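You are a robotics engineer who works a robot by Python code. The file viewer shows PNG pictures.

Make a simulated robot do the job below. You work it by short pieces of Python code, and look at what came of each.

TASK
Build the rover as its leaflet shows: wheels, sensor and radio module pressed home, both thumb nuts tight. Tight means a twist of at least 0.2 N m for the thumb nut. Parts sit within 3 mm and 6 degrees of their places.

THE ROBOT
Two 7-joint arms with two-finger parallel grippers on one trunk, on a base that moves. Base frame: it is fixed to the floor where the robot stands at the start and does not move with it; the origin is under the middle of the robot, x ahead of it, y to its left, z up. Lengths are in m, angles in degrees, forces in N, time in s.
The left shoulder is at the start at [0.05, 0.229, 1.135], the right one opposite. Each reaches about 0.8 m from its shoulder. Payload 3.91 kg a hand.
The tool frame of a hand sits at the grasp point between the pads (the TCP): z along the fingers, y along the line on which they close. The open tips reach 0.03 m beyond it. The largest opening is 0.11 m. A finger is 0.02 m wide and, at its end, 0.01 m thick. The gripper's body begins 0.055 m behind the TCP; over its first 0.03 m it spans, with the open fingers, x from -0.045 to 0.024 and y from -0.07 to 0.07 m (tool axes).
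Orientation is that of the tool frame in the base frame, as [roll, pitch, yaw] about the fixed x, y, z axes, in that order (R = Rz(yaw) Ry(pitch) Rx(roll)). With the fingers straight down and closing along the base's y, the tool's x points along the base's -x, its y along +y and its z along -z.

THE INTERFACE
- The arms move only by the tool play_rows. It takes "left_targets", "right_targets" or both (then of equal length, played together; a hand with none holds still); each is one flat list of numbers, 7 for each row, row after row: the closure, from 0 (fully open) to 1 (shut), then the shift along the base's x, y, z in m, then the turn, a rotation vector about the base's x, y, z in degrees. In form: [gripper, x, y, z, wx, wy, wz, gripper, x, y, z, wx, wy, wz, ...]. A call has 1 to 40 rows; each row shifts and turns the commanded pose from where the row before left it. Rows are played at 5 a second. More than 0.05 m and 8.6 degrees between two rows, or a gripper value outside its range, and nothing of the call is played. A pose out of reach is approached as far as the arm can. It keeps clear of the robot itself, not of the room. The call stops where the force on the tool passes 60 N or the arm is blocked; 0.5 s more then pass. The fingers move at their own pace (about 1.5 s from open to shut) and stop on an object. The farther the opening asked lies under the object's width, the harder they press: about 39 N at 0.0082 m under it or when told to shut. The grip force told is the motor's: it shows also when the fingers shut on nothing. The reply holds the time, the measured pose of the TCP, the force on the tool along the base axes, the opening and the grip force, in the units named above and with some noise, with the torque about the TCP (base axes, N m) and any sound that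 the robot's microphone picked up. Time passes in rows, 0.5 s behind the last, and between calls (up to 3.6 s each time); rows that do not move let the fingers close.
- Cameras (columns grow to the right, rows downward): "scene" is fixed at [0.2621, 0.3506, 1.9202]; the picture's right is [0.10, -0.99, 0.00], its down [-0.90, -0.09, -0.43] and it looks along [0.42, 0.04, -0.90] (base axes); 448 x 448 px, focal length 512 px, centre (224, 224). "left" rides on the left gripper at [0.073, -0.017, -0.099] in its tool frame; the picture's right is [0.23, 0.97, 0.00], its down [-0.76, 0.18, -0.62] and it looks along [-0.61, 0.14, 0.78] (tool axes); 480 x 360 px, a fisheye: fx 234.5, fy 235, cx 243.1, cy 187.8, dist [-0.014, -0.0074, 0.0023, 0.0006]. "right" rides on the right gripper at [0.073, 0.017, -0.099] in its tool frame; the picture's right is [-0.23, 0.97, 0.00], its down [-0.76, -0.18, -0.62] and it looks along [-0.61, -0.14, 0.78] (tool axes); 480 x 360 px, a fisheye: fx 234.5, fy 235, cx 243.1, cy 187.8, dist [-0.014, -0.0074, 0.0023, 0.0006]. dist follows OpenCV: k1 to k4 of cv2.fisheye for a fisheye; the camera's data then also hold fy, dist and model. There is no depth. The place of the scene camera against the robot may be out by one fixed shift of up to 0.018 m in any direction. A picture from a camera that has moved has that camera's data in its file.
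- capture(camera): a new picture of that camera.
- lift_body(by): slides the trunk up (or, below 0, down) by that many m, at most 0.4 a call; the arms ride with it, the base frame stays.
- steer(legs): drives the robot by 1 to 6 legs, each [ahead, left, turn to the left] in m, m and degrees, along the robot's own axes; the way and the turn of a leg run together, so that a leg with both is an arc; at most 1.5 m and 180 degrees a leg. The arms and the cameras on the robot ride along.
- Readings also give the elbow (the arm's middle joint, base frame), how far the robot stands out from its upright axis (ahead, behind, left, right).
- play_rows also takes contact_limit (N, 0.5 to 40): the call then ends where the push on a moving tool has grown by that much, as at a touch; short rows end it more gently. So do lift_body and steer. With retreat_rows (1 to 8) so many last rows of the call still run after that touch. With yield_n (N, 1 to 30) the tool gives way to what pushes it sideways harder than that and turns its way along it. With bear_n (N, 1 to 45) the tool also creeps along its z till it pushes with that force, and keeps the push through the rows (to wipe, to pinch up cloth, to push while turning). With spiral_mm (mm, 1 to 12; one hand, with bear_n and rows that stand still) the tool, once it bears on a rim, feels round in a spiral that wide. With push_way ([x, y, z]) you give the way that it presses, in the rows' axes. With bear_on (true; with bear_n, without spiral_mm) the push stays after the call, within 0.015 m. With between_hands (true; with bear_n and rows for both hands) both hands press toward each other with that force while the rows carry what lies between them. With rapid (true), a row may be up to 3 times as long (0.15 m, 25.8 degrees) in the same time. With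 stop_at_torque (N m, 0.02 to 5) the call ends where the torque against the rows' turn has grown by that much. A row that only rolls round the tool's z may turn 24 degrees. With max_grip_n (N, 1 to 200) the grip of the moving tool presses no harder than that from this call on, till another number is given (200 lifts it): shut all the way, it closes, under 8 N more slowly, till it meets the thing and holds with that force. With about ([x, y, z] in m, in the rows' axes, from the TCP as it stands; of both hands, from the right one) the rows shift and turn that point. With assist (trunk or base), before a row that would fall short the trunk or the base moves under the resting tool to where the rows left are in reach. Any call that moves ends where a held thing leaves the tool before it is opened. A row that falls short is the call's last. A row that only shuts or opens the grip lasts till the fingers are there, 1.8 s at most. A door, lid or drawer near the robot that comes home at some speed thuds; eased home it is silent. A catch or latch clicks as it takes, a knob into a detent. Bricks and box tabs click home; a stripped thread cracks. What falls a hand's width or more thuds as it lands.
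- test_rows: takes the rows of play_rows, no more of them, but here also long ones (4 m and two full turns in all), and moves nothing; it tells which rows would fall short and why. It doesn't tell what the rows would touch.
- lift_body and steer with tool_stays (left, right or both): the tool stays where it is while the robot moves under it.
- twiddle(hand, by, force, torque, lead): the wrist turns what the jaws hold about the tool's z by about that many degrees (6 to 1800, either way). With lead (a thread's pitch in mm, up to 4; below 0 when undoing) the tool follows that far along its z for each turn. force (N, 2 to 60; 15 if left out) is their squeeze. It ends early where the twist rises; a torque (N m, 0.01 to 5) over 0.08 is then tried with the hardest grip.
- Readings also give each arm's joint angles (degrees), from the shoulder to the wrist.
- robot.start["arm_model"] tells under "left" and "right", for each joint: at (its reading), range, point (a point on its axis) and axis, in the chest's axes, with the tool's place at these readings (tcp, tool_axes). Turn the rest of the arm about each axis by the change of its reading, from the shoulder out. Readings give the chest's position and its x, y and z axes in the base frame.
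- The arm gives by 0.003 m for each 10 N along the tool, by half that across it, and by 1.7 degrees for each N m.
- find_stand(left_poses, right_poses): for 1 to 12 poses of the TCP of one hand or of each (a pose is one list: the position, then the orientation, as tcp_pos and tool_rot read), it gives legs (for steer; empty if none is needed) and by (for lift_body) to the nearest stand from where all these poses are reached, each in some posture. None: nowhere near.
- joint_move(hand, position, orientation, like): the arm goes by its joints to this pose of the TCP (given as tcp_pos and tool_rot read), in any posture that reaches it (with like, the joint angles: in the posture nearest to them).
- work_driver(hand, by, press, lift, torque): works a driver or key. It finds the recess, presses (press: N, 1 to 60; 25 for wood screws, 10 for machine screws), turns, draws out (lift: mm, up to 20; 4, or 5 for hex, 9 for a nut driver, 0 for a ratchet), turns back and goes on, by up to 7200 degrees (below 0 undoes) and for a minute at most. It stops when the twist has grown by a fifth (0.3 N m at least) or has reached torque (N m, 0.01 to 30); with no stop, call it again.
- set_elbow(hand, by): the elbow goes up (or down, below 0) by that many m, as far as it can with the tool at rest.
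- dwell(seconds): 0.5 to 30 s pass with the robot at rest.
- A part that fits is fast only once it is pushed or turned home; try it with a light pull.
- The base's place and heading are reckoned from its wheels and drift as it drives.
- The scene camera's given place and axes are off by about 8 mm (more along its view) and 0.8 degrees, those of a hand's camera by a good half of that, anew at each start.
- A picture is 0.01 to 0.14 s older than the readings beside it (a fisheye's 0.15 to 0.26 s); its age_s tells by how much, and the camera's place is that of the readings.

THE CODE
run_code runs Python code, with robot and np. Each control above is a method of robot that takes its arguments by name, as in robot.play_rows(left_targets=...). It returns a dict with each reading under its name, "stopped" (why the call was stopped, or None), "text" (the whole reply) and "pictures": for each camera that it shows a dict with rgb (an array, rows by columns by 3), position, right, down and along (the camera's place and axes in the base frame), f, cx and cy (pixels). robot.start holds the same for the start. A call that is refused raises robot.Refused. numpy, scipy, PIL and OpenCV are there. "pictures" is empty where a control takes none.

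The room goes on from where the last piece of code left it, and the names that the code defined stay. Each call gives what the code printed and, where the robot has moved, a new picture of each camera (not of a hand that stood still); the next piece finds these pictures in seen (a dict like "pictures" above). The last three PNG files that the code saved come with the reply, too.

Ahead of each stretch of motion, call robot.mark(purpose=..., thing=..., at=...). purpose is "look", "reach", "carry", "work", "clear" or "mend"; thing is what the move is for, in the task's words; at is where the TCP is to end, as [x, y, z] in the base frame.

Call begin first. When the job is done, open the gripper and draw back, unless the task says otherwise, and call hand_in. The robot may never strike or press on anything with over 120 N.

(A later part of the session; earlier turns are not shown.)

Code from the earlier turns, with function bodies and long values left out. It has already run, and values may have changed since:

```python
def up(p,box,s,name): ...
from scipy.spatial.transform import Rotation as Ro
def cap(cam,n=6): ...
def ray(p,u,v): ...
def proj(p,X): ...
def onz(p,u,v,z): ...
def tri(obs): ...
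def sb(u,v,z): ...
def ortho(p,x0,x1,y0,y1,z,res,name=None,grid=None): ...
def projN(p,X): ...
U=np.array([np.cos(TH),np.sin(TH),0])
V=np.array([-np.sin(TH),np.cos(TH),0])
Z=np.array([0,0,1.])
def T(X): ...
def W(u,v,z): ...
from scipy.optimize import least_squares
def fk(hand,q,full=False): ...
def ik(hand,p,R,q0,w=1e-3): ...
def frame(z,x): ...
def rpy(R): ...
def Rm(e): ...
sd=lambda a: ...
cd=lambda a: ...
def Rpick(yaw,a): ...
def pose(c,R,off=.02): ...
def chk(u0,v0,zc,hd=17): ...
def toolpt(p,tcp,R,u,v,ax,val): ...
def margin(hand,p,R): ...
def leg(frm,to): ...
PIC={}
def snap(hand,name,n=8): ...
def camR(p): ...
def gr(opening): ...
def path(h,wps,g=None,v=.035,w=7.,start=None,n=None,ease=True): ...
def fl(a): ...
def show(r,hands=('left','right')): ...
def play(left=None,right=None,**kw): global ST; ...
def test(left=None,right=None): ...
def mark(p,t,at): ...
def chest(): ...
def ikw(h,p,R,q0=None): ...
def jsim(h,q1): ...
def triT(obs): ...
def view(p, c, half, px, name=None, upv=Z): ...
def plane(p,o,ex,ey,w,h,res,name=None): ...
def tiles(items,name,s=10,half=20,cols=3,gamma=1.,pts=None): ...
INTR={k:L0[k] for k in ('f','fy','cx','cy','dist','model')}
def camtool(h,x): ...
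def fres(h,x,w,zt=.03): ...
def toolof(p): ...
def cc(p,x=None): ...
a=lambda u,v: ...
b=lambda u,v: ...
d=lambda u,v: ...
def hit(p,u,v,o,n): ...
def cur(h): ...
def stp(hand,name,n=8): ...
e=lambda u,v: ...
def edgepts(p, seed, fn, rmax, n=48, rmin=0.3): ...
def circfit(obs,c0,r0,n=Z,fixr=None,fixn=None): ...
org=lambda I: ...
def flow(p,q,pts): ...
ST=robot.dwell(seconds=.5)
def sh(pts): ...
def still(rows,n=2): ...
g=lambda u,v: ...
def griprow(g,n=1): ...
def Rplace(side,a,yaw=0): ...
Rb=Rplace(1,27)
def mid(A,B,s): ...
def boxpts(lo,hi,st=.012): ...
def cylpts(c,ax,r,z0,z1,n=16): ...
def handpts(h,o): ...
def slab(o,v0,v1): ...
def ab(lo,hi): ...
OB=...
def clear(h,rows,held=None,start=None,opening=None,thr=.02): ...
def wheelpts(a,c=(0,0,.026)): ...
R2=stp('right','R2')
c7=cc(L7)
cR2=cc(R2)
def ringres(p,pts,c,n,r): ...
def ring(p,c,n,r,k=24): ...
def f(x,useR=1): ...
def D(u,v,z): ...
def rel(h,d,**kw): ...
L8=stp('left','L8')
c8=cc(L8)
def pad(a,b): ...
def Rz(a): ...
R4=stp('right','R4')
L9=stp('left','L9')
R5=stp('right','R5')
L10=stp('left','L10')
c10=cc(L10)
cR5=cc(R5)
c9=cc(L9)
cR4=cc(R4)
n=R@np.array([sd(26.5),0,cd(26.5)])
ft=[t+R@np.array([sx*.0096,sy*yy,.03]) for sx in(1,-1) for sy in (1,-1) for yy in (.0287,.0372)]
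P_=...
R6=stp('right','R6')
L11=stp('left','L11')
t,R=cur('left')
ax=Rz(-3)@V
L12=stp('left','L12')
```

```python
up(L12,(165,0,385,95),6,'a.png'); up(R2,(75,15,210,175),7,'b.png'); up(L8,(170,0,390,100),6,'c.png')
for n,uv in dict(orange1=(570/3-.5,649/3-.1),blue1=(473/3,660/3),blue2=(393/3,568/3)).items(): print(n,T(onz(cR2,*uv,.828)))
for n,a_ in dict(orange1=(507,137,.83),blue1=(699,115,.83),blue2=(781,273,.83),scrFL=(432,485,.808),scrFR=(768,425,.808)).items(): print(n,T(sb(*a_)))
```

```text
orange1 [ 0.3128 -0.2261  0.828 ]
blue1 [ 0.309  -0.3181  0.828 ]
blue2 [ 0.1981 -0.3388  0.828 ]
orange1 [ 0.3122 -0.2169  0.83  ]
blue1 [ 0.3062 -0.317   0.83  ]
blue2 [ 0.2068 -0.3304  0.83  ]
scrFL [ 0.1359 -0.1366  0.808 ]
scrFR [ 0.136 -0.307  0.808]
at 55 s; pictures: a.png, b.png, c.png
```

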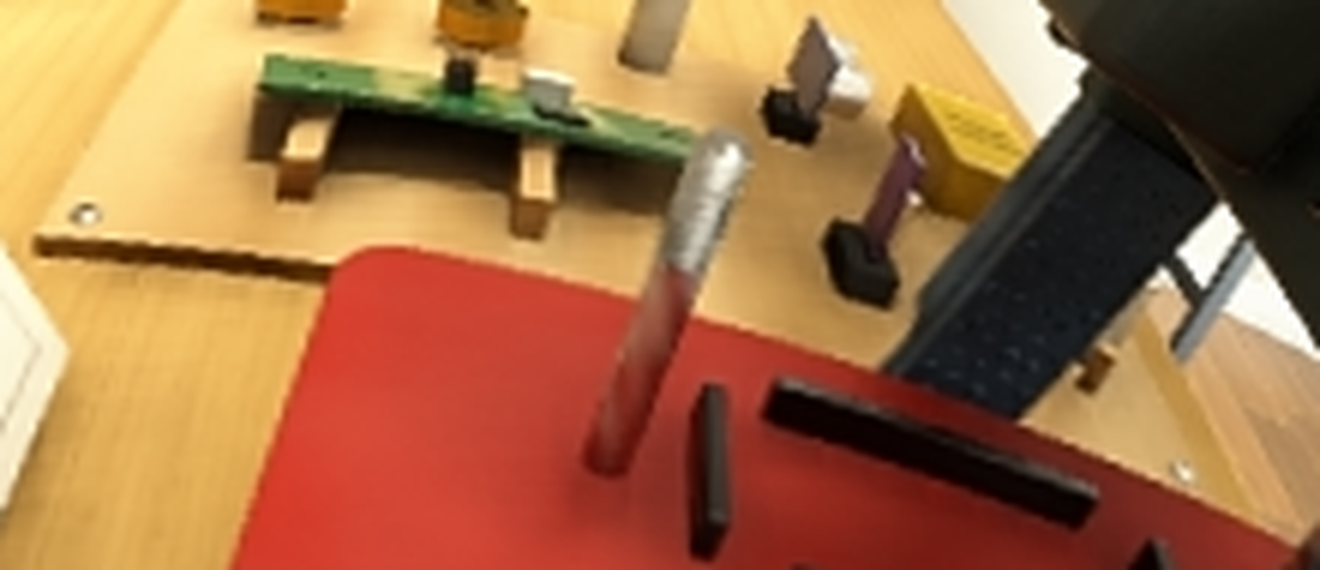

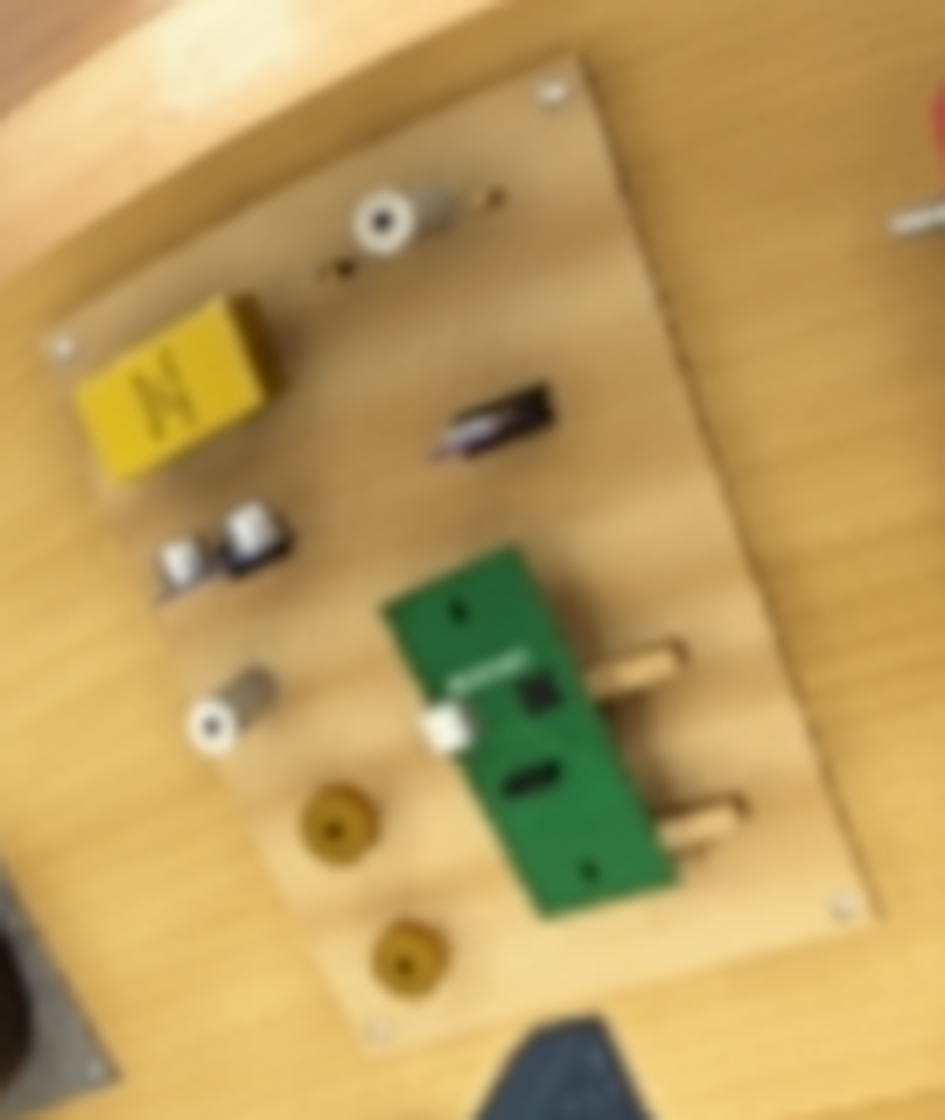

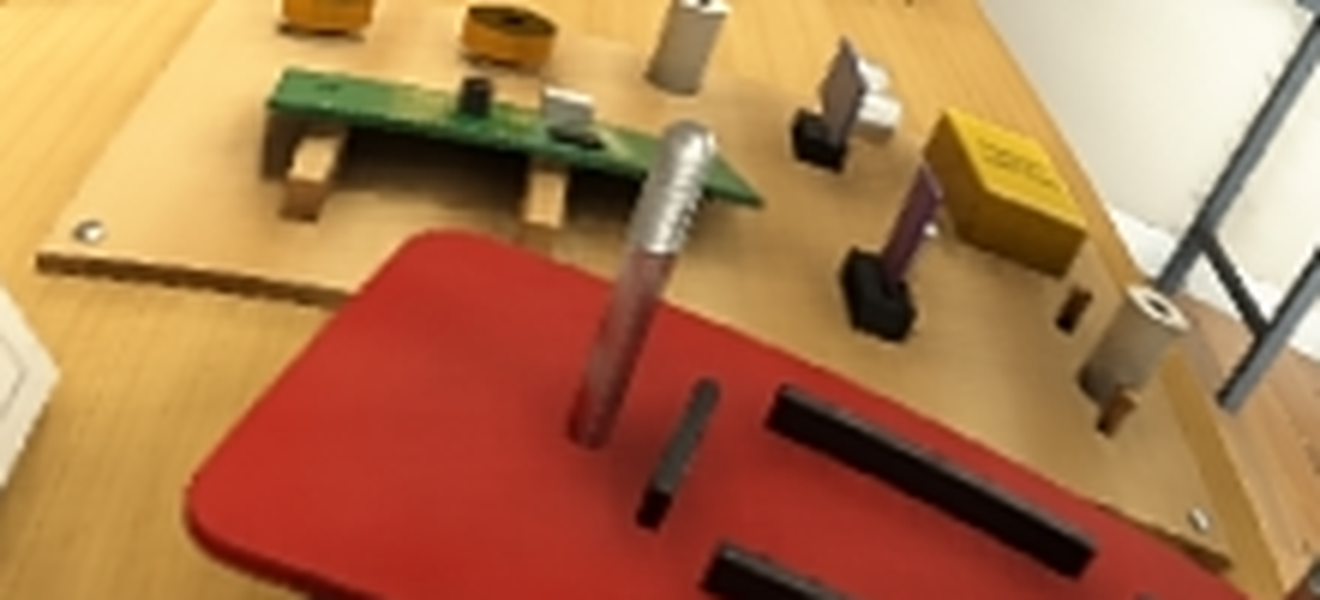

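```python
c12=cc(L12)
A=lambda u,v:(c12,165+u/6,v/6); B=lambda u,v:(cR2,75+u/7,15+v/7); Cc=lambda u,v:(c8,170+u/6,v/6)
for n,o in dict(scrFL=[A(86,214),B(841,908),Cc(89,232)],scrNL=[A(1184,472),B(553,93),Cc(1199,521)],bFL=[A(258,88),B(678,882),Cc(267,103)],bFR=[A(268,55),B(545,921),Cc(286,68)],bNL=[B(514,541),Cc(766,203)],sp2=[B(383,221),Cc(1157,307)],sp1=[B(211,726),Cc(702,3)],radioL=[A(917,160),B(497,433),Cc(940,195)],nut2=[B(334,829),Cc(512,19)],battFR=[A(912,84),B(121,487),Cc(945,109)],battNL=[B(221,296),Cc(1088,235)],bsock=[A(461,58),B(531,781),Cc(477,82)]).items():
    print(n,triT(o))
```

```text
scrFL (array([ 0.1372, -0.1501,  0.8033]), [array([-0.4, -0.1]), array([-0.2, -1.1]), array([-1.2, -0.7])])
scrNL (array([-0.1137, -0.1494,  0.8047]), [array([0.2, 0.1]), array([ 0.3, -0.6]), array([-0.8, -0.8])])
bFL (array([ 0.1091, -0.188 ,  0.8206]), [array([-0.1, -0.3]), array([-0.1, -0.9]), array([-1. , -0.3])])
bFR (array([ 0.1136, -0.2404,  0.8078]), [array([-0.4, -0.3]), array([-0.2, -1.3]), array([-1.2, -0.6])])
bNL (array([-0.0015, -0.1947,  0.8207]), [array([ 0.1, -1. ]), array([-1.1, -0.9])])
sp2 (array([-0.0973, -0.192 ,  0.8337]), [array([ 0.3, -0.9]), array([-0.8, -0.8])])
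sp1 (array([ 0.0121, -0.304 ,  0.8315]), [array([-0. , -1.4]), array([-1.3, -1. ])])
radioL (array([-0.0316, -0.1785,  0.8436]), [array([1.1, 0.4]), array([ 0. , -0.2]), array([-1.3, -0.6])])
nut2 (array([ 0.0613, -0.2911,  0.8153]), [array([-0.1, -1. ]), array([-1.1, -0.7])])
battFR (array([-0.0655, -0.3055,  0.8223]), [array([-0.1, -0.5]), array([ 0.1, -1.5]), array([-1.2, -0.7])])
battNL (array([-0.1007, -0.2517,  0.821 ]), [array([ 0.2, -0.9]), array([-0.8, -0.7])])
bsock (array([ 0.0662, -0.2173,  0.8233]), [array([0.3, 0.4]), array([-0. , -0.5]), array([-0.9, -0.8])])
at 55 s; pictures: none, as the robot has not moved
```

```python
OB['table']=ab([-.155,-2,.7],[.5,2,.801]); OB['tray']=ab([-.122,-.33,.7],[.147,-.14,.806]); OB['board']=ab([-.003,-.245,.8],[.115,-.186,.825]); OB['radio']=ab([-.036,-.2,.8],[-.028,-.177,.846]); OB['sp2']=ab([-.105,-.2,.8],[-.089,-.184,.835]); OB['rest']=ab([-.105,-.315,.8],[.125,-.25,.84]); OB['blue2']=ab([.168,-.37,.8],[.23,-.308,.829]); OB['or1']=ab([.282,-.257,.8],[.343,-.196,.829]); OB['studs']=ab([-.044,-.015,.8],[.05,-.007,.899]);OB['chassis']=ab([-.078,-.053,.8],[.085,.031,.855])
Rc_=Rpick(0,32); wc=W(.308,-.327,.814)
t,R=cur('right')
wps=[(t+Z*.055,R),(t+D(.0,-.04,.1),R),(W(.07,-.23,.97),mid(R,Rc_,.5)),(wc-Rc_[:,2]*.10,Rc_)]
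rr=np.vstack([griprow(gr(.1)),still(path('right',wps,g=gr(.1),v=.03))]); rr[8:,0]=gr(.08)
tl,Rl=cur('left')
rl=np.vstack([griprow(1,5),path('left',[(W(.053,.0675,.8425),Rb)],v=.004)])
rl,rr=pad(rl,rr); test(left=rl,right=rr); clear('right',rr)
mark('reach','blue wheel',wc-Rc_[:,2]*.025)
play(left=rl,right=rr)
R8=stp('right','R8'); L13=stp('left','L13')
up(R8,(0,0,480,360),2.5,'a.png')
```

```text
every row is in reach
23 rows {('chassis', 'finger'): (-0.0001, 0), ('studs', 'body'): (0.0115, 0)}
t 60.1 stopped: None
  > left joints allow a turn about the tool's z of: [100.0, -310.0]
  > right joints allow a turn about the tool's z of: [330.0, -20.0]
  left uvz [0.0542 0.0702 0.8423] rot [179.5, -63.2, -72.7] F [ 1.  -1.2  1.1] Q [0.08 0.01 0.09] open 0.0573 grip 38.6 
    q [55.1, 44.5, -78.1, 91.9, -51.8, 42.7, -78.1] elb [-0.15  0.44  1.  ]
  right uvz [ 0.2569 -0.328   0.8978] rot [179.8, 32.3, -163.0] F [-0.6  0.4  0.2] Q [0.   0.   0.01] open 0.0798 grip 0.2 
    q [87.3, 46.4, -99.4, 70.2, -104.0, 49.8, -149.0] elb [-0.12 -0.43  1.12]
R8 tool by camera [ 0.2559 -0.3281  0.8988] [ 179.82   32.25 -163.  ] diff [ 0.3 -0.  -1.4]
L13 tool by camera [0.0535 0.0694 0.8427] [179.38 -63.27 -72.61] diff [0.8 0.7 0.6]
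at 60 s; pictures: scene, right, left, a.png
```

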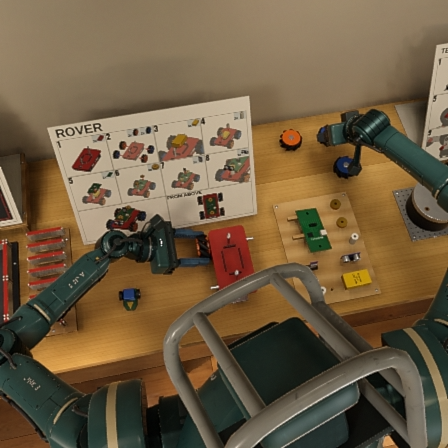

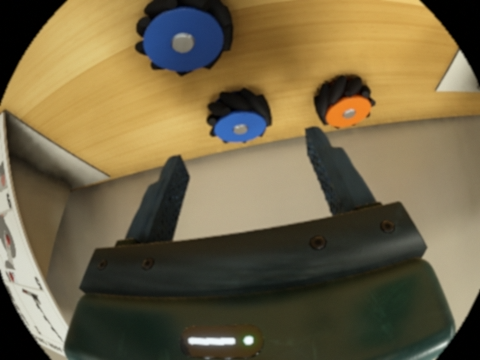

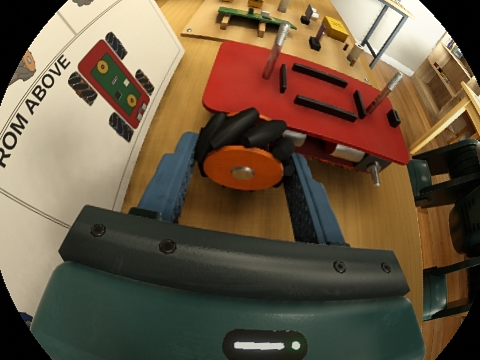

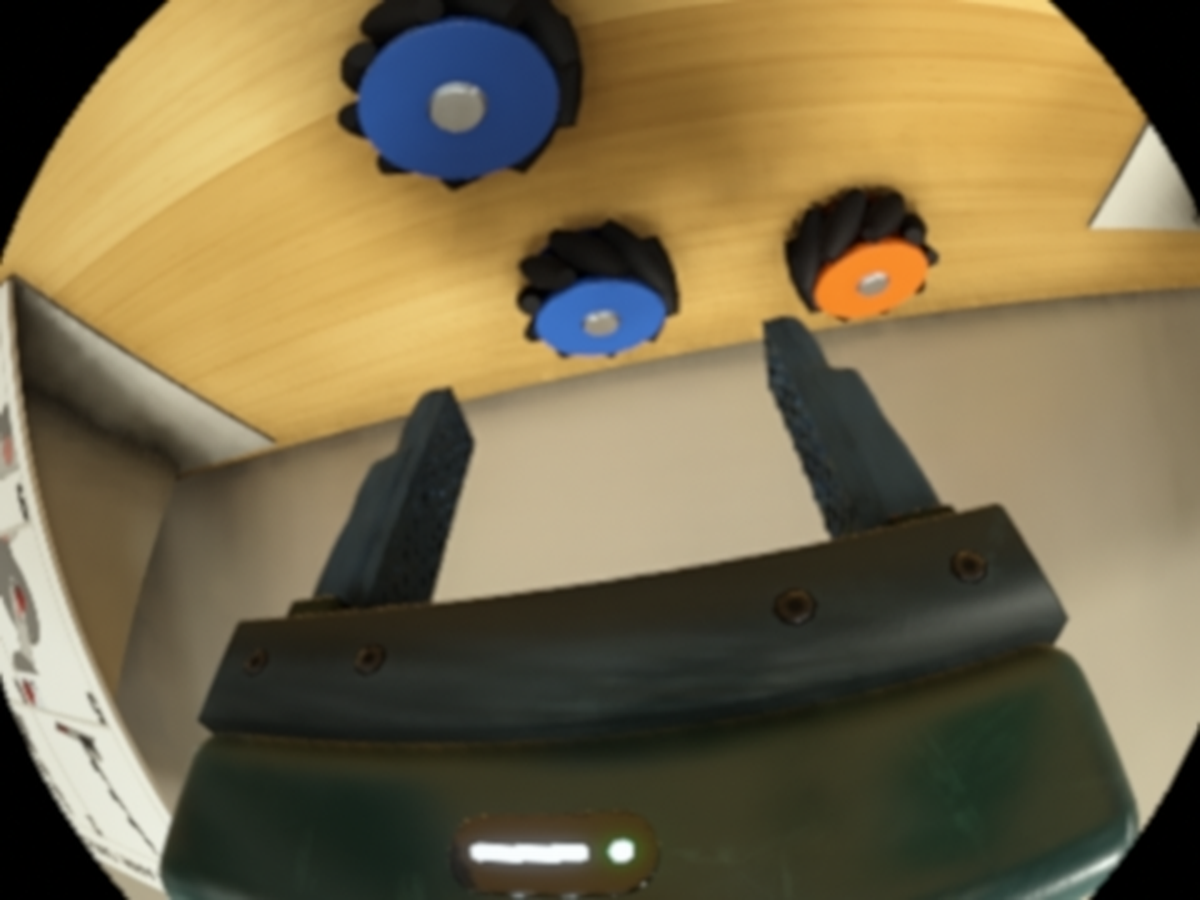

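```python
cR8=cc(R8); blu=lambda I:I[...,2]-I[...,0]
def wheelfit(p,E,c0,n=Z,r=.0227):
    def f(x):
        c=x/1000; a=ringres(p,E,c,n,r); b_=ringres(p,E,c-n*.002,n,r)
        X=np.array([hit(p,*q,c,n) for q in E]); near=((X-c)@(p['position']-c))>0
        return np.where(near,b_,a)
    s=least_squares(f,c0*1000,loss='soft_l1',f_scale=.3); return s.x/1000,np.median(abs(s.fun))
for n,seed,fn,rm,cap_ in (('blue1',(240.4,127),blu,32,(240.6,129.8)),('blue2',(183.5,40),blu,47,(183.2,44)),('or1',(348.5,111.5),org,30,(349.6,113.8))):
    E=edgepts(R8,seed,fn,rm); X,er=wheelfit(cR8,E,onz(cR8,*seed,.828)); print(n,T(X),er,[T(onz(cR8,*cap_,z)) for z in (.826,.829)])
print(triT([(cR8,349.6,113.8),(cR2,570/3-.5,650/3)]))
print('plate corner',T(onz(cR8,1089/2.5,228/2.5,.802)))
```

```text
blue1 [ 0.3116 -0.3332  0.8276] 0.3377554053690879 [array([ 0.3149, -0.3336,  0.826 ]), array([ 0.3104, -0.3331,  0.829 ])]
blue2 [ 0.2105 -0.345   0.8299] 0.3635881295782526 [array([ 0.2132, -0.346 ,  0.826 ]), array([ 0.2113, -0.3451,  0.829 ])]
or1 [ 0.3123 -0.2342  0.8306] 0.362617059817006 [array([ 0.3194, -0.2307,  0.826 ]), array([ 0.3148, -0.2328,  0.829 ])]
(array([ 0.3196, -0.2298,  0.8242]), [array([ 0.2, -1.5]), array([-0.1,  0.6])])
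plate corner [ 0.324  -0.0977  0.802 ]
at 60 s; pictures: none, as the robot has not moved
```

```python
wc=W(.3115,-.333,.816); OB['blue2']=ab([.18,-.375,.8],[.242,-.315,.83])
rr=np.vstack([path('right',[(wc-Rc_[:,2]*.025,Rc_)],v=.016),griprow(1,3)]); clear('right',rr,opening=.08)
play(right=rr)
R9=stp('right','R9'); print(T(wc-Rc_[:,2]*.025))
tiles([(R9,243,150)],'a.png',s=8,half=62,cols=1,gamma=.6)
up(L13,(190,10,420,200),5,'b.png')
```

```text
10 rows {('table', 'finger'): (0.0055, 9)}
t 63.0 stopped: None
  > right joints allow a turn about the tool's z of: [340.0, -10.0]
  right uvz [ 0.2985 -0.3321  0.8373] rot [-179.9, 31.9, -163.2] F [-0.7 -0.4  0. ] Q [ 0.03 -0.02  0.02] open 0.0587 grip 39.3 
    q [79.3, 34.5, -97.1, 47.3, -97.8, 43.6, -161.3] elb [-0.09 -0.38  1.08]
R9 tool by camera [ 0.2987 -0.3324  0.8371] [-179.93   31.98 -163.16] diff [-0.1 -0.3  0.2]
[ 0.2983 -0.333   0.8372]
at 63 s; pictures: scene, right, a.png, b.png
```

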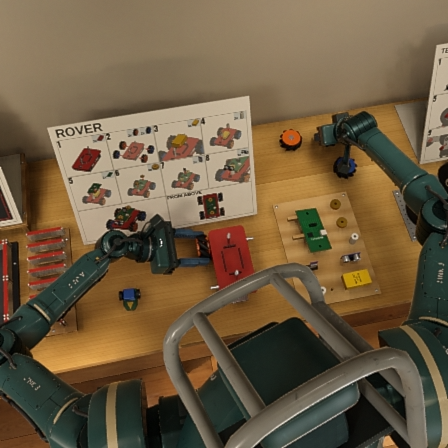

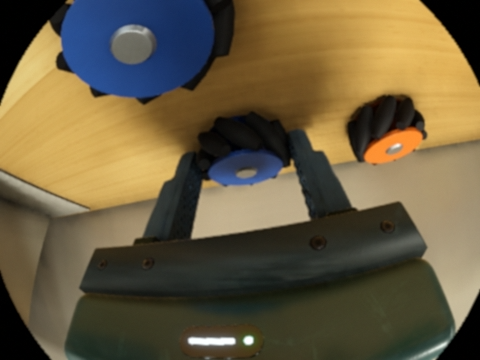

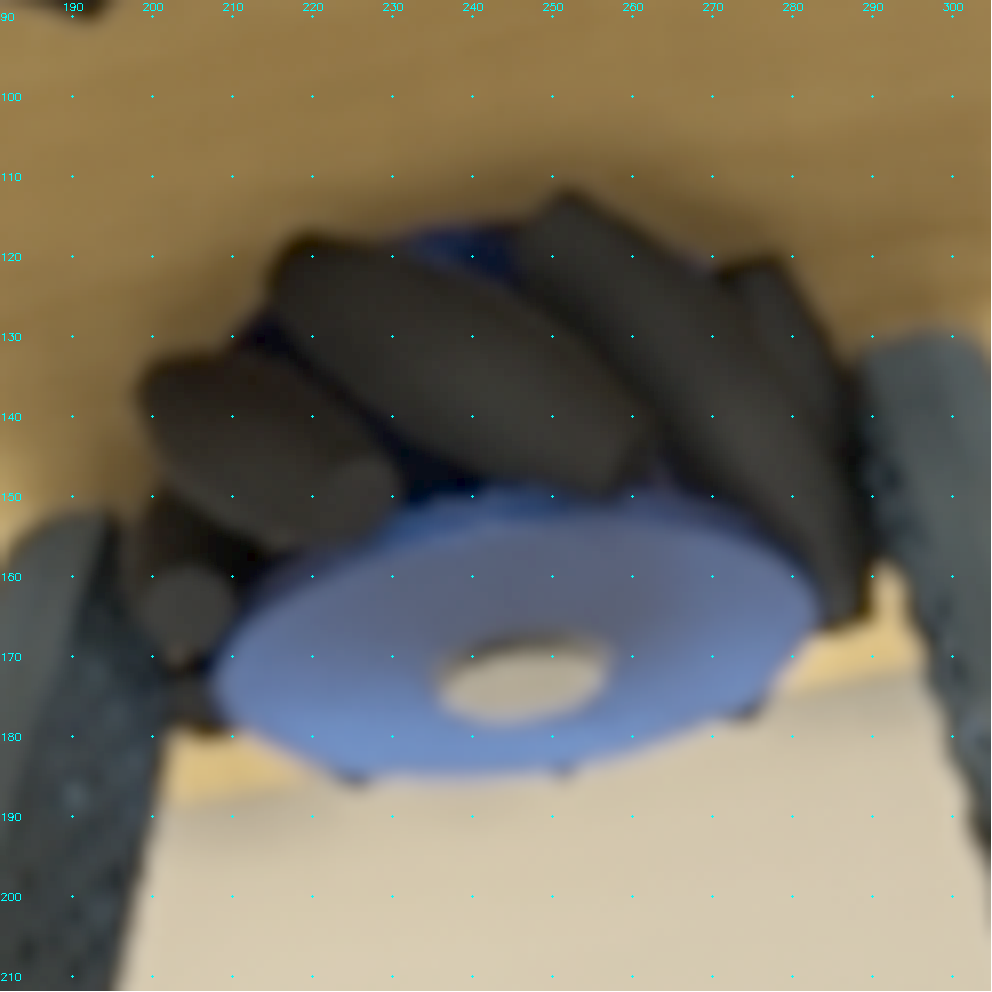

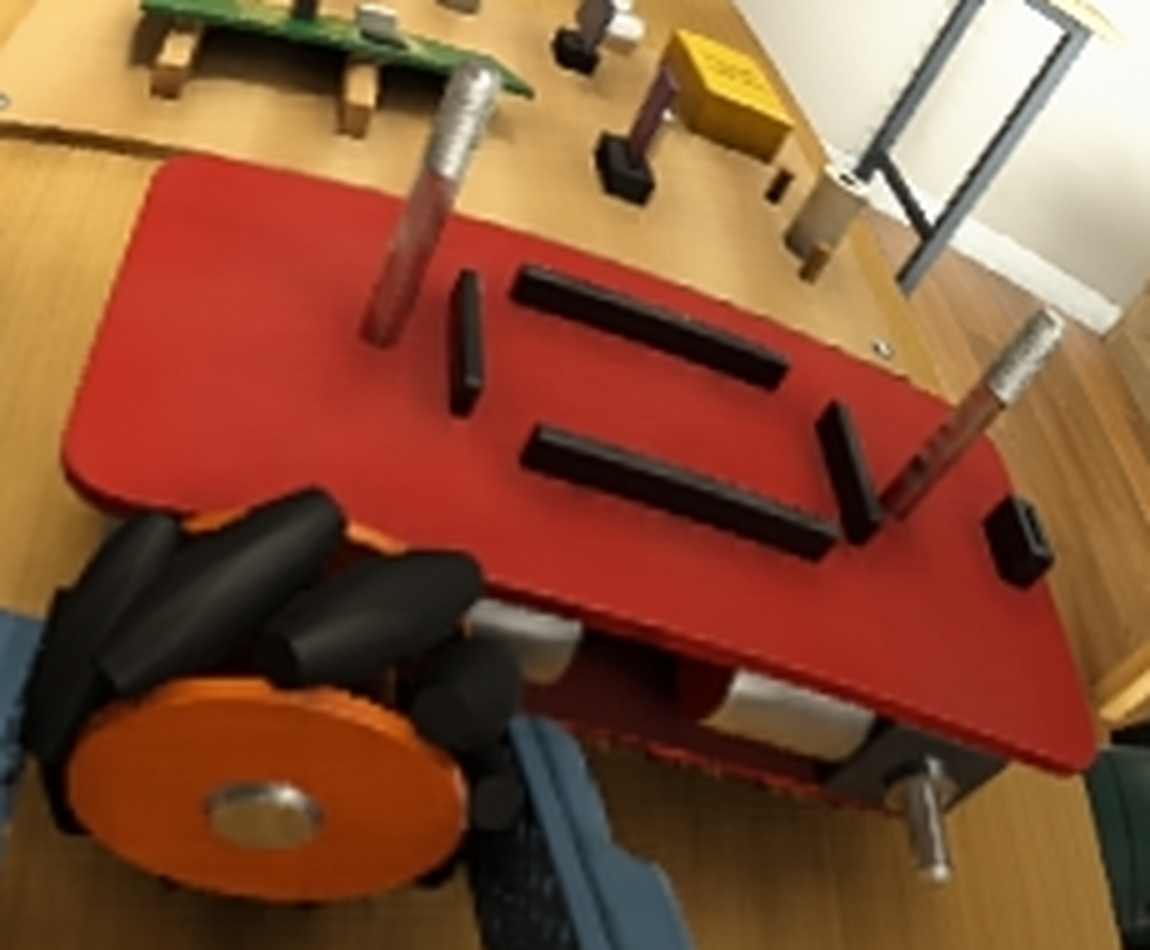

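```python
t,R=cur('right'); Rd=Rplace(-1,32); pD=W(.053,-.124,.843)-Rd[:,2]*.025
wps=[(t+D(-.01,0,.04),R),(W(.21,-.29,.905),mid(R,Rd,.35)),(W(.09,-.2,.895),mid(R,Rd,.85)),(pD,Rd)]
rr=still(path('right',wps,v=.028)); test(right=rr); clear('right',rr,wheelpts(32),opening=.06)
mark('carry','blue wheel',W(.053,-.068,.838)-Rd[:,2]*.025)
play(right=rr)
R10=stp('right','R10'); L14=stp('left','L14'); print(T(pD))
up(R10,(60,0,400,220),4,'a.png'); up(L14,(170,0,420,200),5,'b.png')
```

```text
every row is in reach
23 rows {('table', 'finger'): (0.011, 0), ('table', 'held'): (0.0077, 0), ('rest', 'held'): (0.0162, 13), ('board', 'held'): (0.0182, 18), ('tray', 'held'): (0.0084, 20)}
t 67.7 stopped: None
  > right joints allow a turn about the tool's z of: [300.0, -90.0]
  right uvz [ 0.0521 -0.1438  0.8563] rot [-180.0, -58.0, 107.0] F [ 0.1 -0.7 -0.5] Q [-0.01  0.   -0.01] open 0.0587 grip 38.9 
    q [62.4, 56.8, -84.7, 93.2, -44.5, 49.1, -84.8] elb [-0.19 -0.47  1.05]
R10 tool by camera [ 0.0526 -0.144   0.8569] [179.97 -57.94 107.04] diff [ 0.4  0.4 -0.4]
L14 tool by camera [0.0535 0.0695 0.8427] [179.37 -63.27 -72.65] diff [0.8 0.7 0.6]
[ 0.053  -0.1452  0.8562]
at 68 s; pictures: scene, right, a.png, b.png
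```

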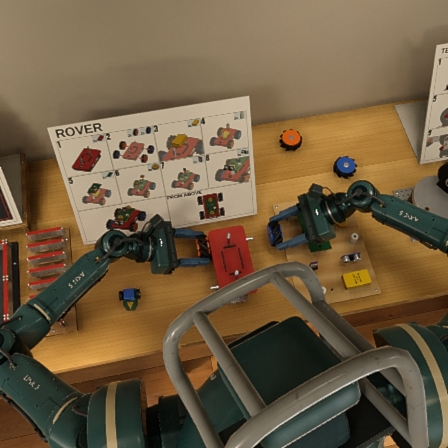

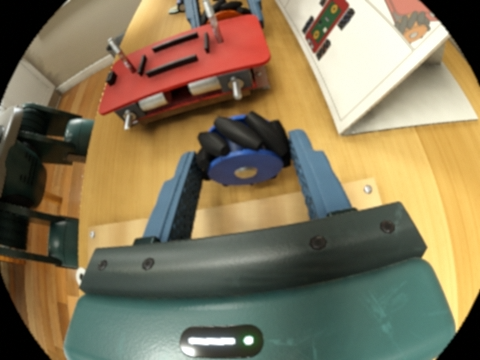

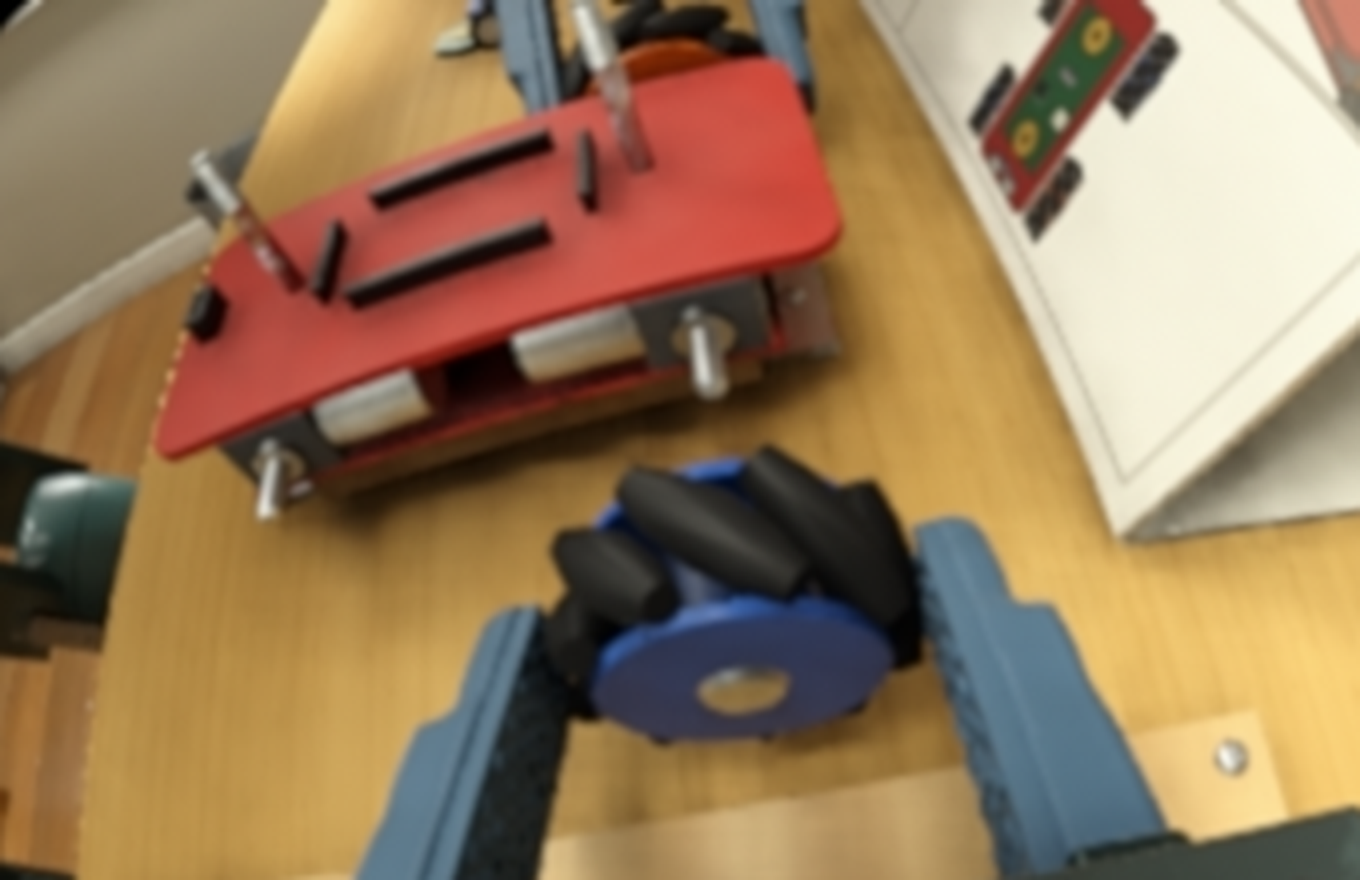

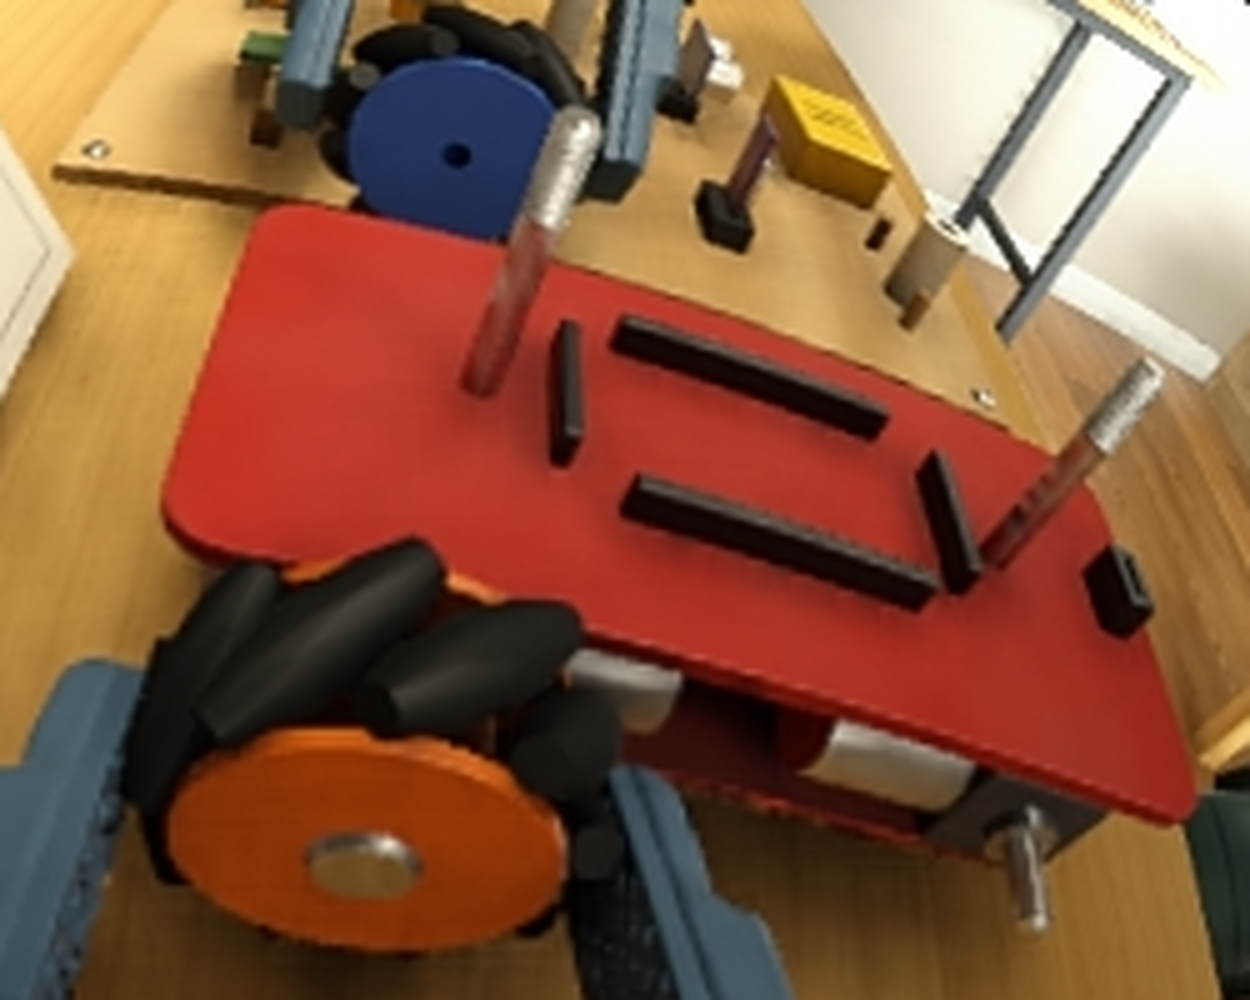

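```python
CP0=dict(aU=50,aV=60,cV=42,aZ=14,sU=43,sH=46,lU=22,lV=19,wH=6,eU=32,eV=13,kU=70,kH=8)
def cpt(n,P):
    su={'F':1,'N':-1}; sv={'L':1,'R':-1}; k,s=n.split('_')
    if k=='ax': x=(su[s[0]]*P['aU'],sv[s[1]]*P['aV'],-P['aZ'])
    if k=='co': x=(su[s[0]]*P['aU'],sv[s[1]]*P['cV'],-P['aZ'])
    if k=='st': x=(su[s]*P['sU'],0,P['sH'])
    if k=='sb': x=(su[s]*P['sU'],0,0)
    if k=='lw': x=(su[s[0]]*P['lU'],sv[s[1]]*P['lV'],P['wH'])
    if k=='sw': x=(su[s[0]]*P['eU'],sv[s[1]]*P['eV'],P['wH'])
    if k=='so': x=(-P['kU'],0,P['kH'])
    return np.array(x)/1000
O=[]
def add(pic,state,o,s,**kw):
    for n,(u,v) in kw.items(): O.append((pic,state,n,o[0]+u/s,o[1]+v/s))
add('R10',4,(60,0),4,ax_FR=(711,386),ax_NR=(266,510),co_FR=(704,335),co_NR=(278,466),st_N=(199,158),sb_F=(639,160),sb_N=(295,284),lw_NL=(372,193),lw_FL=(548,131),lw_NR=(349,289),lw_FR=(545,222),sw_FL=(584,132),sw_FR=(589,196),sw_NL=(334,221),sw_NR=(317,286),so_=(197,303),sFL=(1231,756),lf=(1120,541))
add('R10',4,(0,0),1,sNL=(92,234.7))
add('L14',4,(170,0),5,ax_NL=(1034,917),co_NL=(1020,836),st_F=(578,122),st_N=(1150,368),sb_F=(480,384),sb_N=(990,559),lw_FL=(638,478),lw_NL=(937,581),lw_FR=(626,318),lw_NR=(889,414),sw_FR=(570,323),sw_FL=(569,434),sw_NR=(935,451),sw_NL=(973,567),so_=(1138,578),sFL=(97,149),sNL=(985,398),sp2=(948,229),lf=(75,256))
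add('R5',2,(100,0),3.2,ax_NL=(774,262),ax_NR=(80,410),ax_FR=(283,716),st_N=(409,648),so_=(359,267),sw_NR=(343,499),sw_NL=(521,466),lw_NL=(563,492),lw_FL=(590,678),lw_NR=(326,542),lw_FR=(402,708),sw_FR=(440,721),sw_FL=(565,703),pNR=(255,133),pNL=(468,73))
add('R4',1,(0,0),2.5,ax_NL=(858,203),ax_NR=(318,319),ax_FL=(836,501),ax_FR=(477,560),st_N=(580,502),so_=(538,204),sNL=(118,273),sNR=(16,458),sp2=(68,420),sp1=(177,622),pNR=(459,122),pNL=(608,41))
add('L9',1,(140,0),4,ax_FL=(376,347),ax_NL=(846,562),co_FL=(402,306),co_NL=(846,516),sFL=(205,91),lf=(191,160),sb_F=(513,167),so_=(969,368),pNL=(887,583))
add('L10',2,(140,0),4,ax_NL=(916,610),co_FL=(439,412),co_NL=(906,552),st_F=(574,40),sb_F=(508,222),sFL=(221,85),lf=(205,156),lw_FL=(622,283),lw_FR=(612,187),lw_NR=(803,258),sw_FR=(571,186),sw_FL=(569,252))
add('L7',0,(0,0),1,ax_FL=(251.7,98.8),ax_NL=(360,128.6),co_FL=(253.2,87.3),co_NL=(357,118.3),so_=(374.2,78.6),st_N=(371,43),sFL=(199,18.4),lf=(196.5,34.5),sb_F=(267.2,46.5))
add('R2',0,(0,0),1,ax_FL=(286.8,87.3),ax_NL=(275.4,31),ax_NR=(202.4,47.8),ax_FR=(218.6,101.7),so_=(235.3,27.1),st_N=(238.9,43.7),st_F=(253.1,100.8),lf=(654/3-.7,406/3-.2))
add('R2',0,(75,15),7,sFL=(841,908),sNL=(553,93),sNR=(63,348),sp2=(383,221),sp1=(211,726))
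add('L8',1,(170,0),6,sFL=(89,232),sNL=(1199,521),sp2=(1157,307),sp1=(702,3))
BUV=np.c_[U,V,Z]
def cpose(x): return W(.003,-.011,.853)+BUV@x[:3]/1000, BUV@Ro.from_rotvec(np.radians(x[3:])).as_matrix()
def BA():
    pics=sorted({o[0] for o in O}); sts=sorted({o[1] for o in O}); stat=sorted({o[2] for o in O if '_' not in o[2]}); keys=list(CP0)
    X0={n:tri([(cc(PIC[o[0]]),o[3],o[4]) for o in O if o[2]==n])[0] for n in stat}; TO={k:toolof(PIC[k]) for k in pics}
    def unpack(x):
        cal={'left':x[:6],'right':x[6:12]}; i=14; P={k:CP0[k]+x[i+j] for j,k in enumerate(keys)}; i+=len(keys)
        S={s:x[i+6*j:i+6*j+6] for j,s in enumerate(sts)}; i+=6*len(sts); Xs={n:X0[n]+x[i+3*j:i+3*j+3]/1000 for j,n in enumerate(stat)}; i+=3*len(stat)
        N={k:x[i+6*j:i+6*j+6] for j,k in enumerate(pics)}; return cal,P,S,Xs,N
    def f(x):
        cal,P,S,Xs,N=unpack(x); cams={}; CT={h:camtool(h,cal[h]) for h in cal}
        for k in pics:
            t,R=TO[k]; t=t+N[k][:3]/1000; R=Ro.from_rotvec(np.radians(N[k][3:])).as_matrix()@R; c=CT[PIC[k]['hand']]
            cams[k]=dict(INTR,position=t+R@c['position'],right=R@c['right'],down=R@c['down'],along=R@c['along'])
        PS={s:cpose(S[s]) for s in sts}; o=np.zeros((len(O),2))
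        X=np.array([Xs[n] if n in Xs else PS[s][0]+PS[s][1]@cpt(n,P) for k,s,n,u,v in O])
        for k in pics: o[IDX[k]]=projN(cams[k],X[IDX[k]])
        return np.r_[((o-UVs)/.5).ravel(),fres('left',cal['left'],.0096+x[12]/1000,.03+x[13]/1000)/.5,fres('right',cal['right'],.0096+x[12]/1000,.03+x[13]/1000)/.6,x[:12]/np.tile([4,4,4,.5,.5,.5],2),x[12:14]/.7,np.concatenate([N[k]/[.4,.4,.4,.08,.08,.08] for k in pics]),S[0][3:5]/.05,S[1][3:5]/.05,(S[0][2]-S[1][2])/.1]
    IDX={k:[i for i,o in enumerate(O) if o[0]==k] for k in pics}; UVs=np.array([o[3:] for o in O])
    s=least_squares(f,np.zeros(14+len(keys)+6*len(sts)+3*len(stat)+6*len(pics)),loss='soft_l1',max_nfev=30)
    r=s.fun[:2*len(O)].reshape(-1,2)*.5; print('rms',np.sqrt((r**2).mean()),[(O[i][0],O[i][2],r[i].round(1)) for i in np.where(abs(r).max(1)>1.1)[0]],s.x[12:14])
    print('sd',np.sqrt(np.diag(np.linalg.pinv(s.jac.T@s.jac)))[:12].round(2))
    return unpack(s.x)
cal,CP,SS,XS,NN=BA()
print(cal);print({k:round(v,1) for k,v in CP.items()});print(SS);print({k:T(v) for k,v in XS.items()});print({k:v.round(2) for k,v in NN.items()})
```

```text
rms 0.5032310776657699 [('R10', 'ax_NR', array([0.2, 1.6])), ('R10', 'lw_NR', array([-1.2,  0.5])), ('L14', 'ax_NL', array([0.3, 1.7])), ('L14', 'sb_N', array([ 0.5, -1.6])), ('L14', 'so_', array([-1.5, -1.3])), ('R5', 'lw_NL', array([0.7, 3.5])), ('R5', 'lw_NR', array([0.2, 1.5])), ('L9', 'ax_FL', array([ 0.1, -1.3])), ('L10', 'lw_FL', array([-1.7,  0. ]))] [0.0467 0.0122]
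sd [0.54 0.54 0.68 0.17 0.19 0.13 0.48 0.48 0.69 0.13 0.12 0.16]
{'left': array([0.0334, 1.4428, 0.0774, 0.2324, 0.4161, 0.4323]), 'right': array([-0.7944, -0.9378,  0.2272,  0.0482,  0.1412,  0.1675])}
{'aU': np.float64(49.3), 'aV': np.float64(59.0), 'cV': np.float64(44.9), 'aZ': np.float64(14.8), 'sU': np.float64(43.3), 'sH': np.float64(43.8), 'lU': np.float64(23.3), 'lV': np.float64(19.0), 'wH': np.float64(5.0), 'eU': np.float64(32.0), 'eV': np.float64(13.3), 'kU': np.float64(68.8), 'kH': np.float64(8.1)}
{0: array([-0.6934,  0.9404,  0.6877, -0.0036, -0.0027,  0.0409]), 1: array([ -2.4618, -17.4346,   0.7002,  -0.0026,   0.013 , -15.0312]), 2: array([-0.3103,  0.2515,  1.2784, -0.0386,  0.3022, -1.2981]), 4: array([ 1.1834,  0.9228,  1.108 , -0.7175, -0.0182, -0.1862])}
{'lf': array([ 0.1282, -0.0981,  0.8044]), 'pNL': array([-0.0765,  0.0092,  0.8035]), 'pNR': array([-0.076 , -0.0315,  0.8005]), 'sFL': array([ 0.1367, -0.1474,  0.8062]), 'sNL': array([-0.1128, -0.1481,  0.8057]), 'sNR': array([-0.1128, -0.3186,  0.8055]), 'sp1': array([ 0.013 , -0.3004,  0.8341]), 'sp2': array([-0.096 , -0.1904,  0.8348])}
{'L10': array([-0.  ,  0.54, -0.07,  0.01,  0.01,  0.03]), 'L14': array([ 0.26,  0.85, -0.12,  0.02, -0.01,  0.02]), 'L7': array([-0.32, -0.38,  0.95, -0.04,  0.02, -0.07]), 'L8': array([ 0.23,  0.06, -0.02,  0.01, -0.02,  0.04]), 'L9': array([ 0.04, -0.42,  0.81, -0.01, -0.01, -0.02]), 'R10': array([-0.08, -0.63,  0.18,  0.  ,  0.01,  0.02]), 'R2': array([-0.13,  0.26, -0.41,  0.1 ,  0.04, -0.01]), 'R4': array([-0.12,  0.13, -1.22, -0.04, -0.  ,  0.01]), 'R5': array([ 0.11, -0.19, -0.02, -0.  , -0.01, -0.02])}
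at 68 s; pictures: none, as the robot has not moved
```

```python
CAL={k:v.copy() for k,v in cal.items()}
def ccn(k):
    p=PIC[k]; t,R=toolof(p); n=NN.get(k,np.zeros(6)); t=t+n[:3]/1000; R=Ro.from_rotvec(np.radians(n[3:])).as_matrix()@R; c=camtool(p['hand'],CAL[p['hand']])
    return dict(INTR,rgb=p['rgb'],position=t+R@c['position'],right=R@c['right'],down=R@c['down'],along=R@c['along'],t=t,R=R)
cr=ccn('R10');cl=ccn('L14'); oc,Rch=cpose(SS[4]); tip=oc+Rch@cpt('ax_FR',CP); print('axle',T(tip),BUV.T@Rch[:,1])
E=edgepts(R10,(246,168),blu,46); E=E[(E[:,1]>176)|(E[:,1]<156)]
n=cr['R']@np.array([sd(32),0,cd(32)])
inn=np.array([(60+690/4,464/4),(60+715/4,460/4),(60+740/4,458/4),(60+603/4,513/4)])
def f(x):
    c=x[:3]/1000; r=x[3]/1000
    return np.r_[ringres(cr,E[E[:,1]>176],c,n,r),ringres(cr,E[E[:,1]<156],c+n*.002,n,r),ringres(cr,np.array([(207.6,174),(283.4,165)]),c,n,r)*2,ringres(cr,inn,c+n*x[4]/1000,n,r),2*(proj(cl,c+n*x[4]/1000)-[170+457/5,156/5]),proj(cr,c-n*.0014)-[246.2,173.4]]
s=least_squares(f,np.r_[(cr['t']+cr['R']@[-.007,0,.014])*1000,22.7,25],loss='soft_l1',f_scale=.4); x=s.x; print(x[3:],np.median(abs(s.fun)),s.fun[-4:])
bore=(x[:3]+n*x[4])/1000; print('bore',T(bore),'tool',cr['R'].T@(bore-cr['t']),'delta',BUV.T@(tip-bore))
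```

```text
axle [ 0.0533 -0.0694  0.84  ] [ 0.0033  0.9999 -0.0125]
[23.5588 24.8531] 0.5469320399296528 [-0.1057 -0.0327  0.493   0.1691]
bore [ 0.0521 -0.107   0.8421] tool [ 0.0073 -0.0002  0.0397] delta [ 0.0012  0.0376 -0.0021]
at 68 s; pictures: none, as the robot has not moved
```

```python
play(right=rel('right',D(.0012,.033,-.0021),v=.015))
mark('work','blue wheel',cur('right')[0]+V*.019)
play(right=griprow(1,3),bear_n=25,spiral_mm=3,push_way=fl(V)); show(ST,['left'])
R11=stp('right','R11'); L15=stp('left','L15')
up(R11,(60,0,400,220),4,'a.png'); up(L15,(170,0,420,200),5,'b.png')
```

```text
t 69.2 stopped: None
  > right joints allow a turn about the tool's z of: [300.0, -100.0]
  right uvz [ 0.0518 -0.1101  0.8538] rot [179.8, -58.5, 107.2] F [ 0.3 -0.7 -0.2] Q [-0.04 -0.01 -0.01] open 0.0587 grip 38.8 
    q [64.0, 53.1, -87.6, 94.0, -45.3, 44.7, -82.5] elb [-0.17 -0.46  1.05]
t 73.2 stopped: stopped in row 3 (right hand): it sank and bears again, or is held from two sides; the commanded pose is now the measured one
  > right joints allow a turn about the tool's z of: [300.0, -100.0]
  > the right tool went since the first touch: [-0.0007, 0.0116, -0.0001]
  > heard: snap
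  > stopped in row 3 (right hand): it sank and bears again, or is held from two sides; the commanded pose is now the measured one
  right uvz [ 0.0552 -0.0807  0.8535] rot [-179.9, -56.0, 106.5] F [-0.9 -1.1 -1.8] Q [-0.13  0.07 -0.02] open 0.0585 grip 38.6 
    q [66.9, 49.2, -90.4, 95.0, -50.5, 41.1, -75.0] elb [-0.15 -0.44  1.05]
t 73.2 stopped: stopped in row 3 (right hand): it sank and bears again, or is held from two sides; the commanded pose is now the measured one
  > right joints allow a turn about the tool's z of: [300.0, -100.0]
  > the right tool went since the first touch: [-0.0007, 0.0116, -0.0001]
  > heard: snap
  > stopped in row 3 (right hand): it sank and bears again, or is held from two sides; the commanded pose is now the measured one
  left uvz [0.0552 0.0807 0.8428] rot [179.5, -62.8, -72.5] F [-0.7  0.8  0.4] Q [0.06 0.03 0.  ] open 0.0573 grip 38.2 
    q [54.5, 45.4, -77.6, 91.3, -51.3, 43.6, -79.2] elb [-0.16  0.45  1.  ]
R11 tool by camera [ 0.0542 -0.0809  0.8531] [-179.76  -56.15  106.46] diff [-0.5 -1.1 -0. ]
L15 tool by camera [0.0552 0.0798 0.8429] [179.47 -62.88 -72.48] diff [0.5 0.  0.7]
at 73 s; pictures: scene, right, left, a.png, b.png
```

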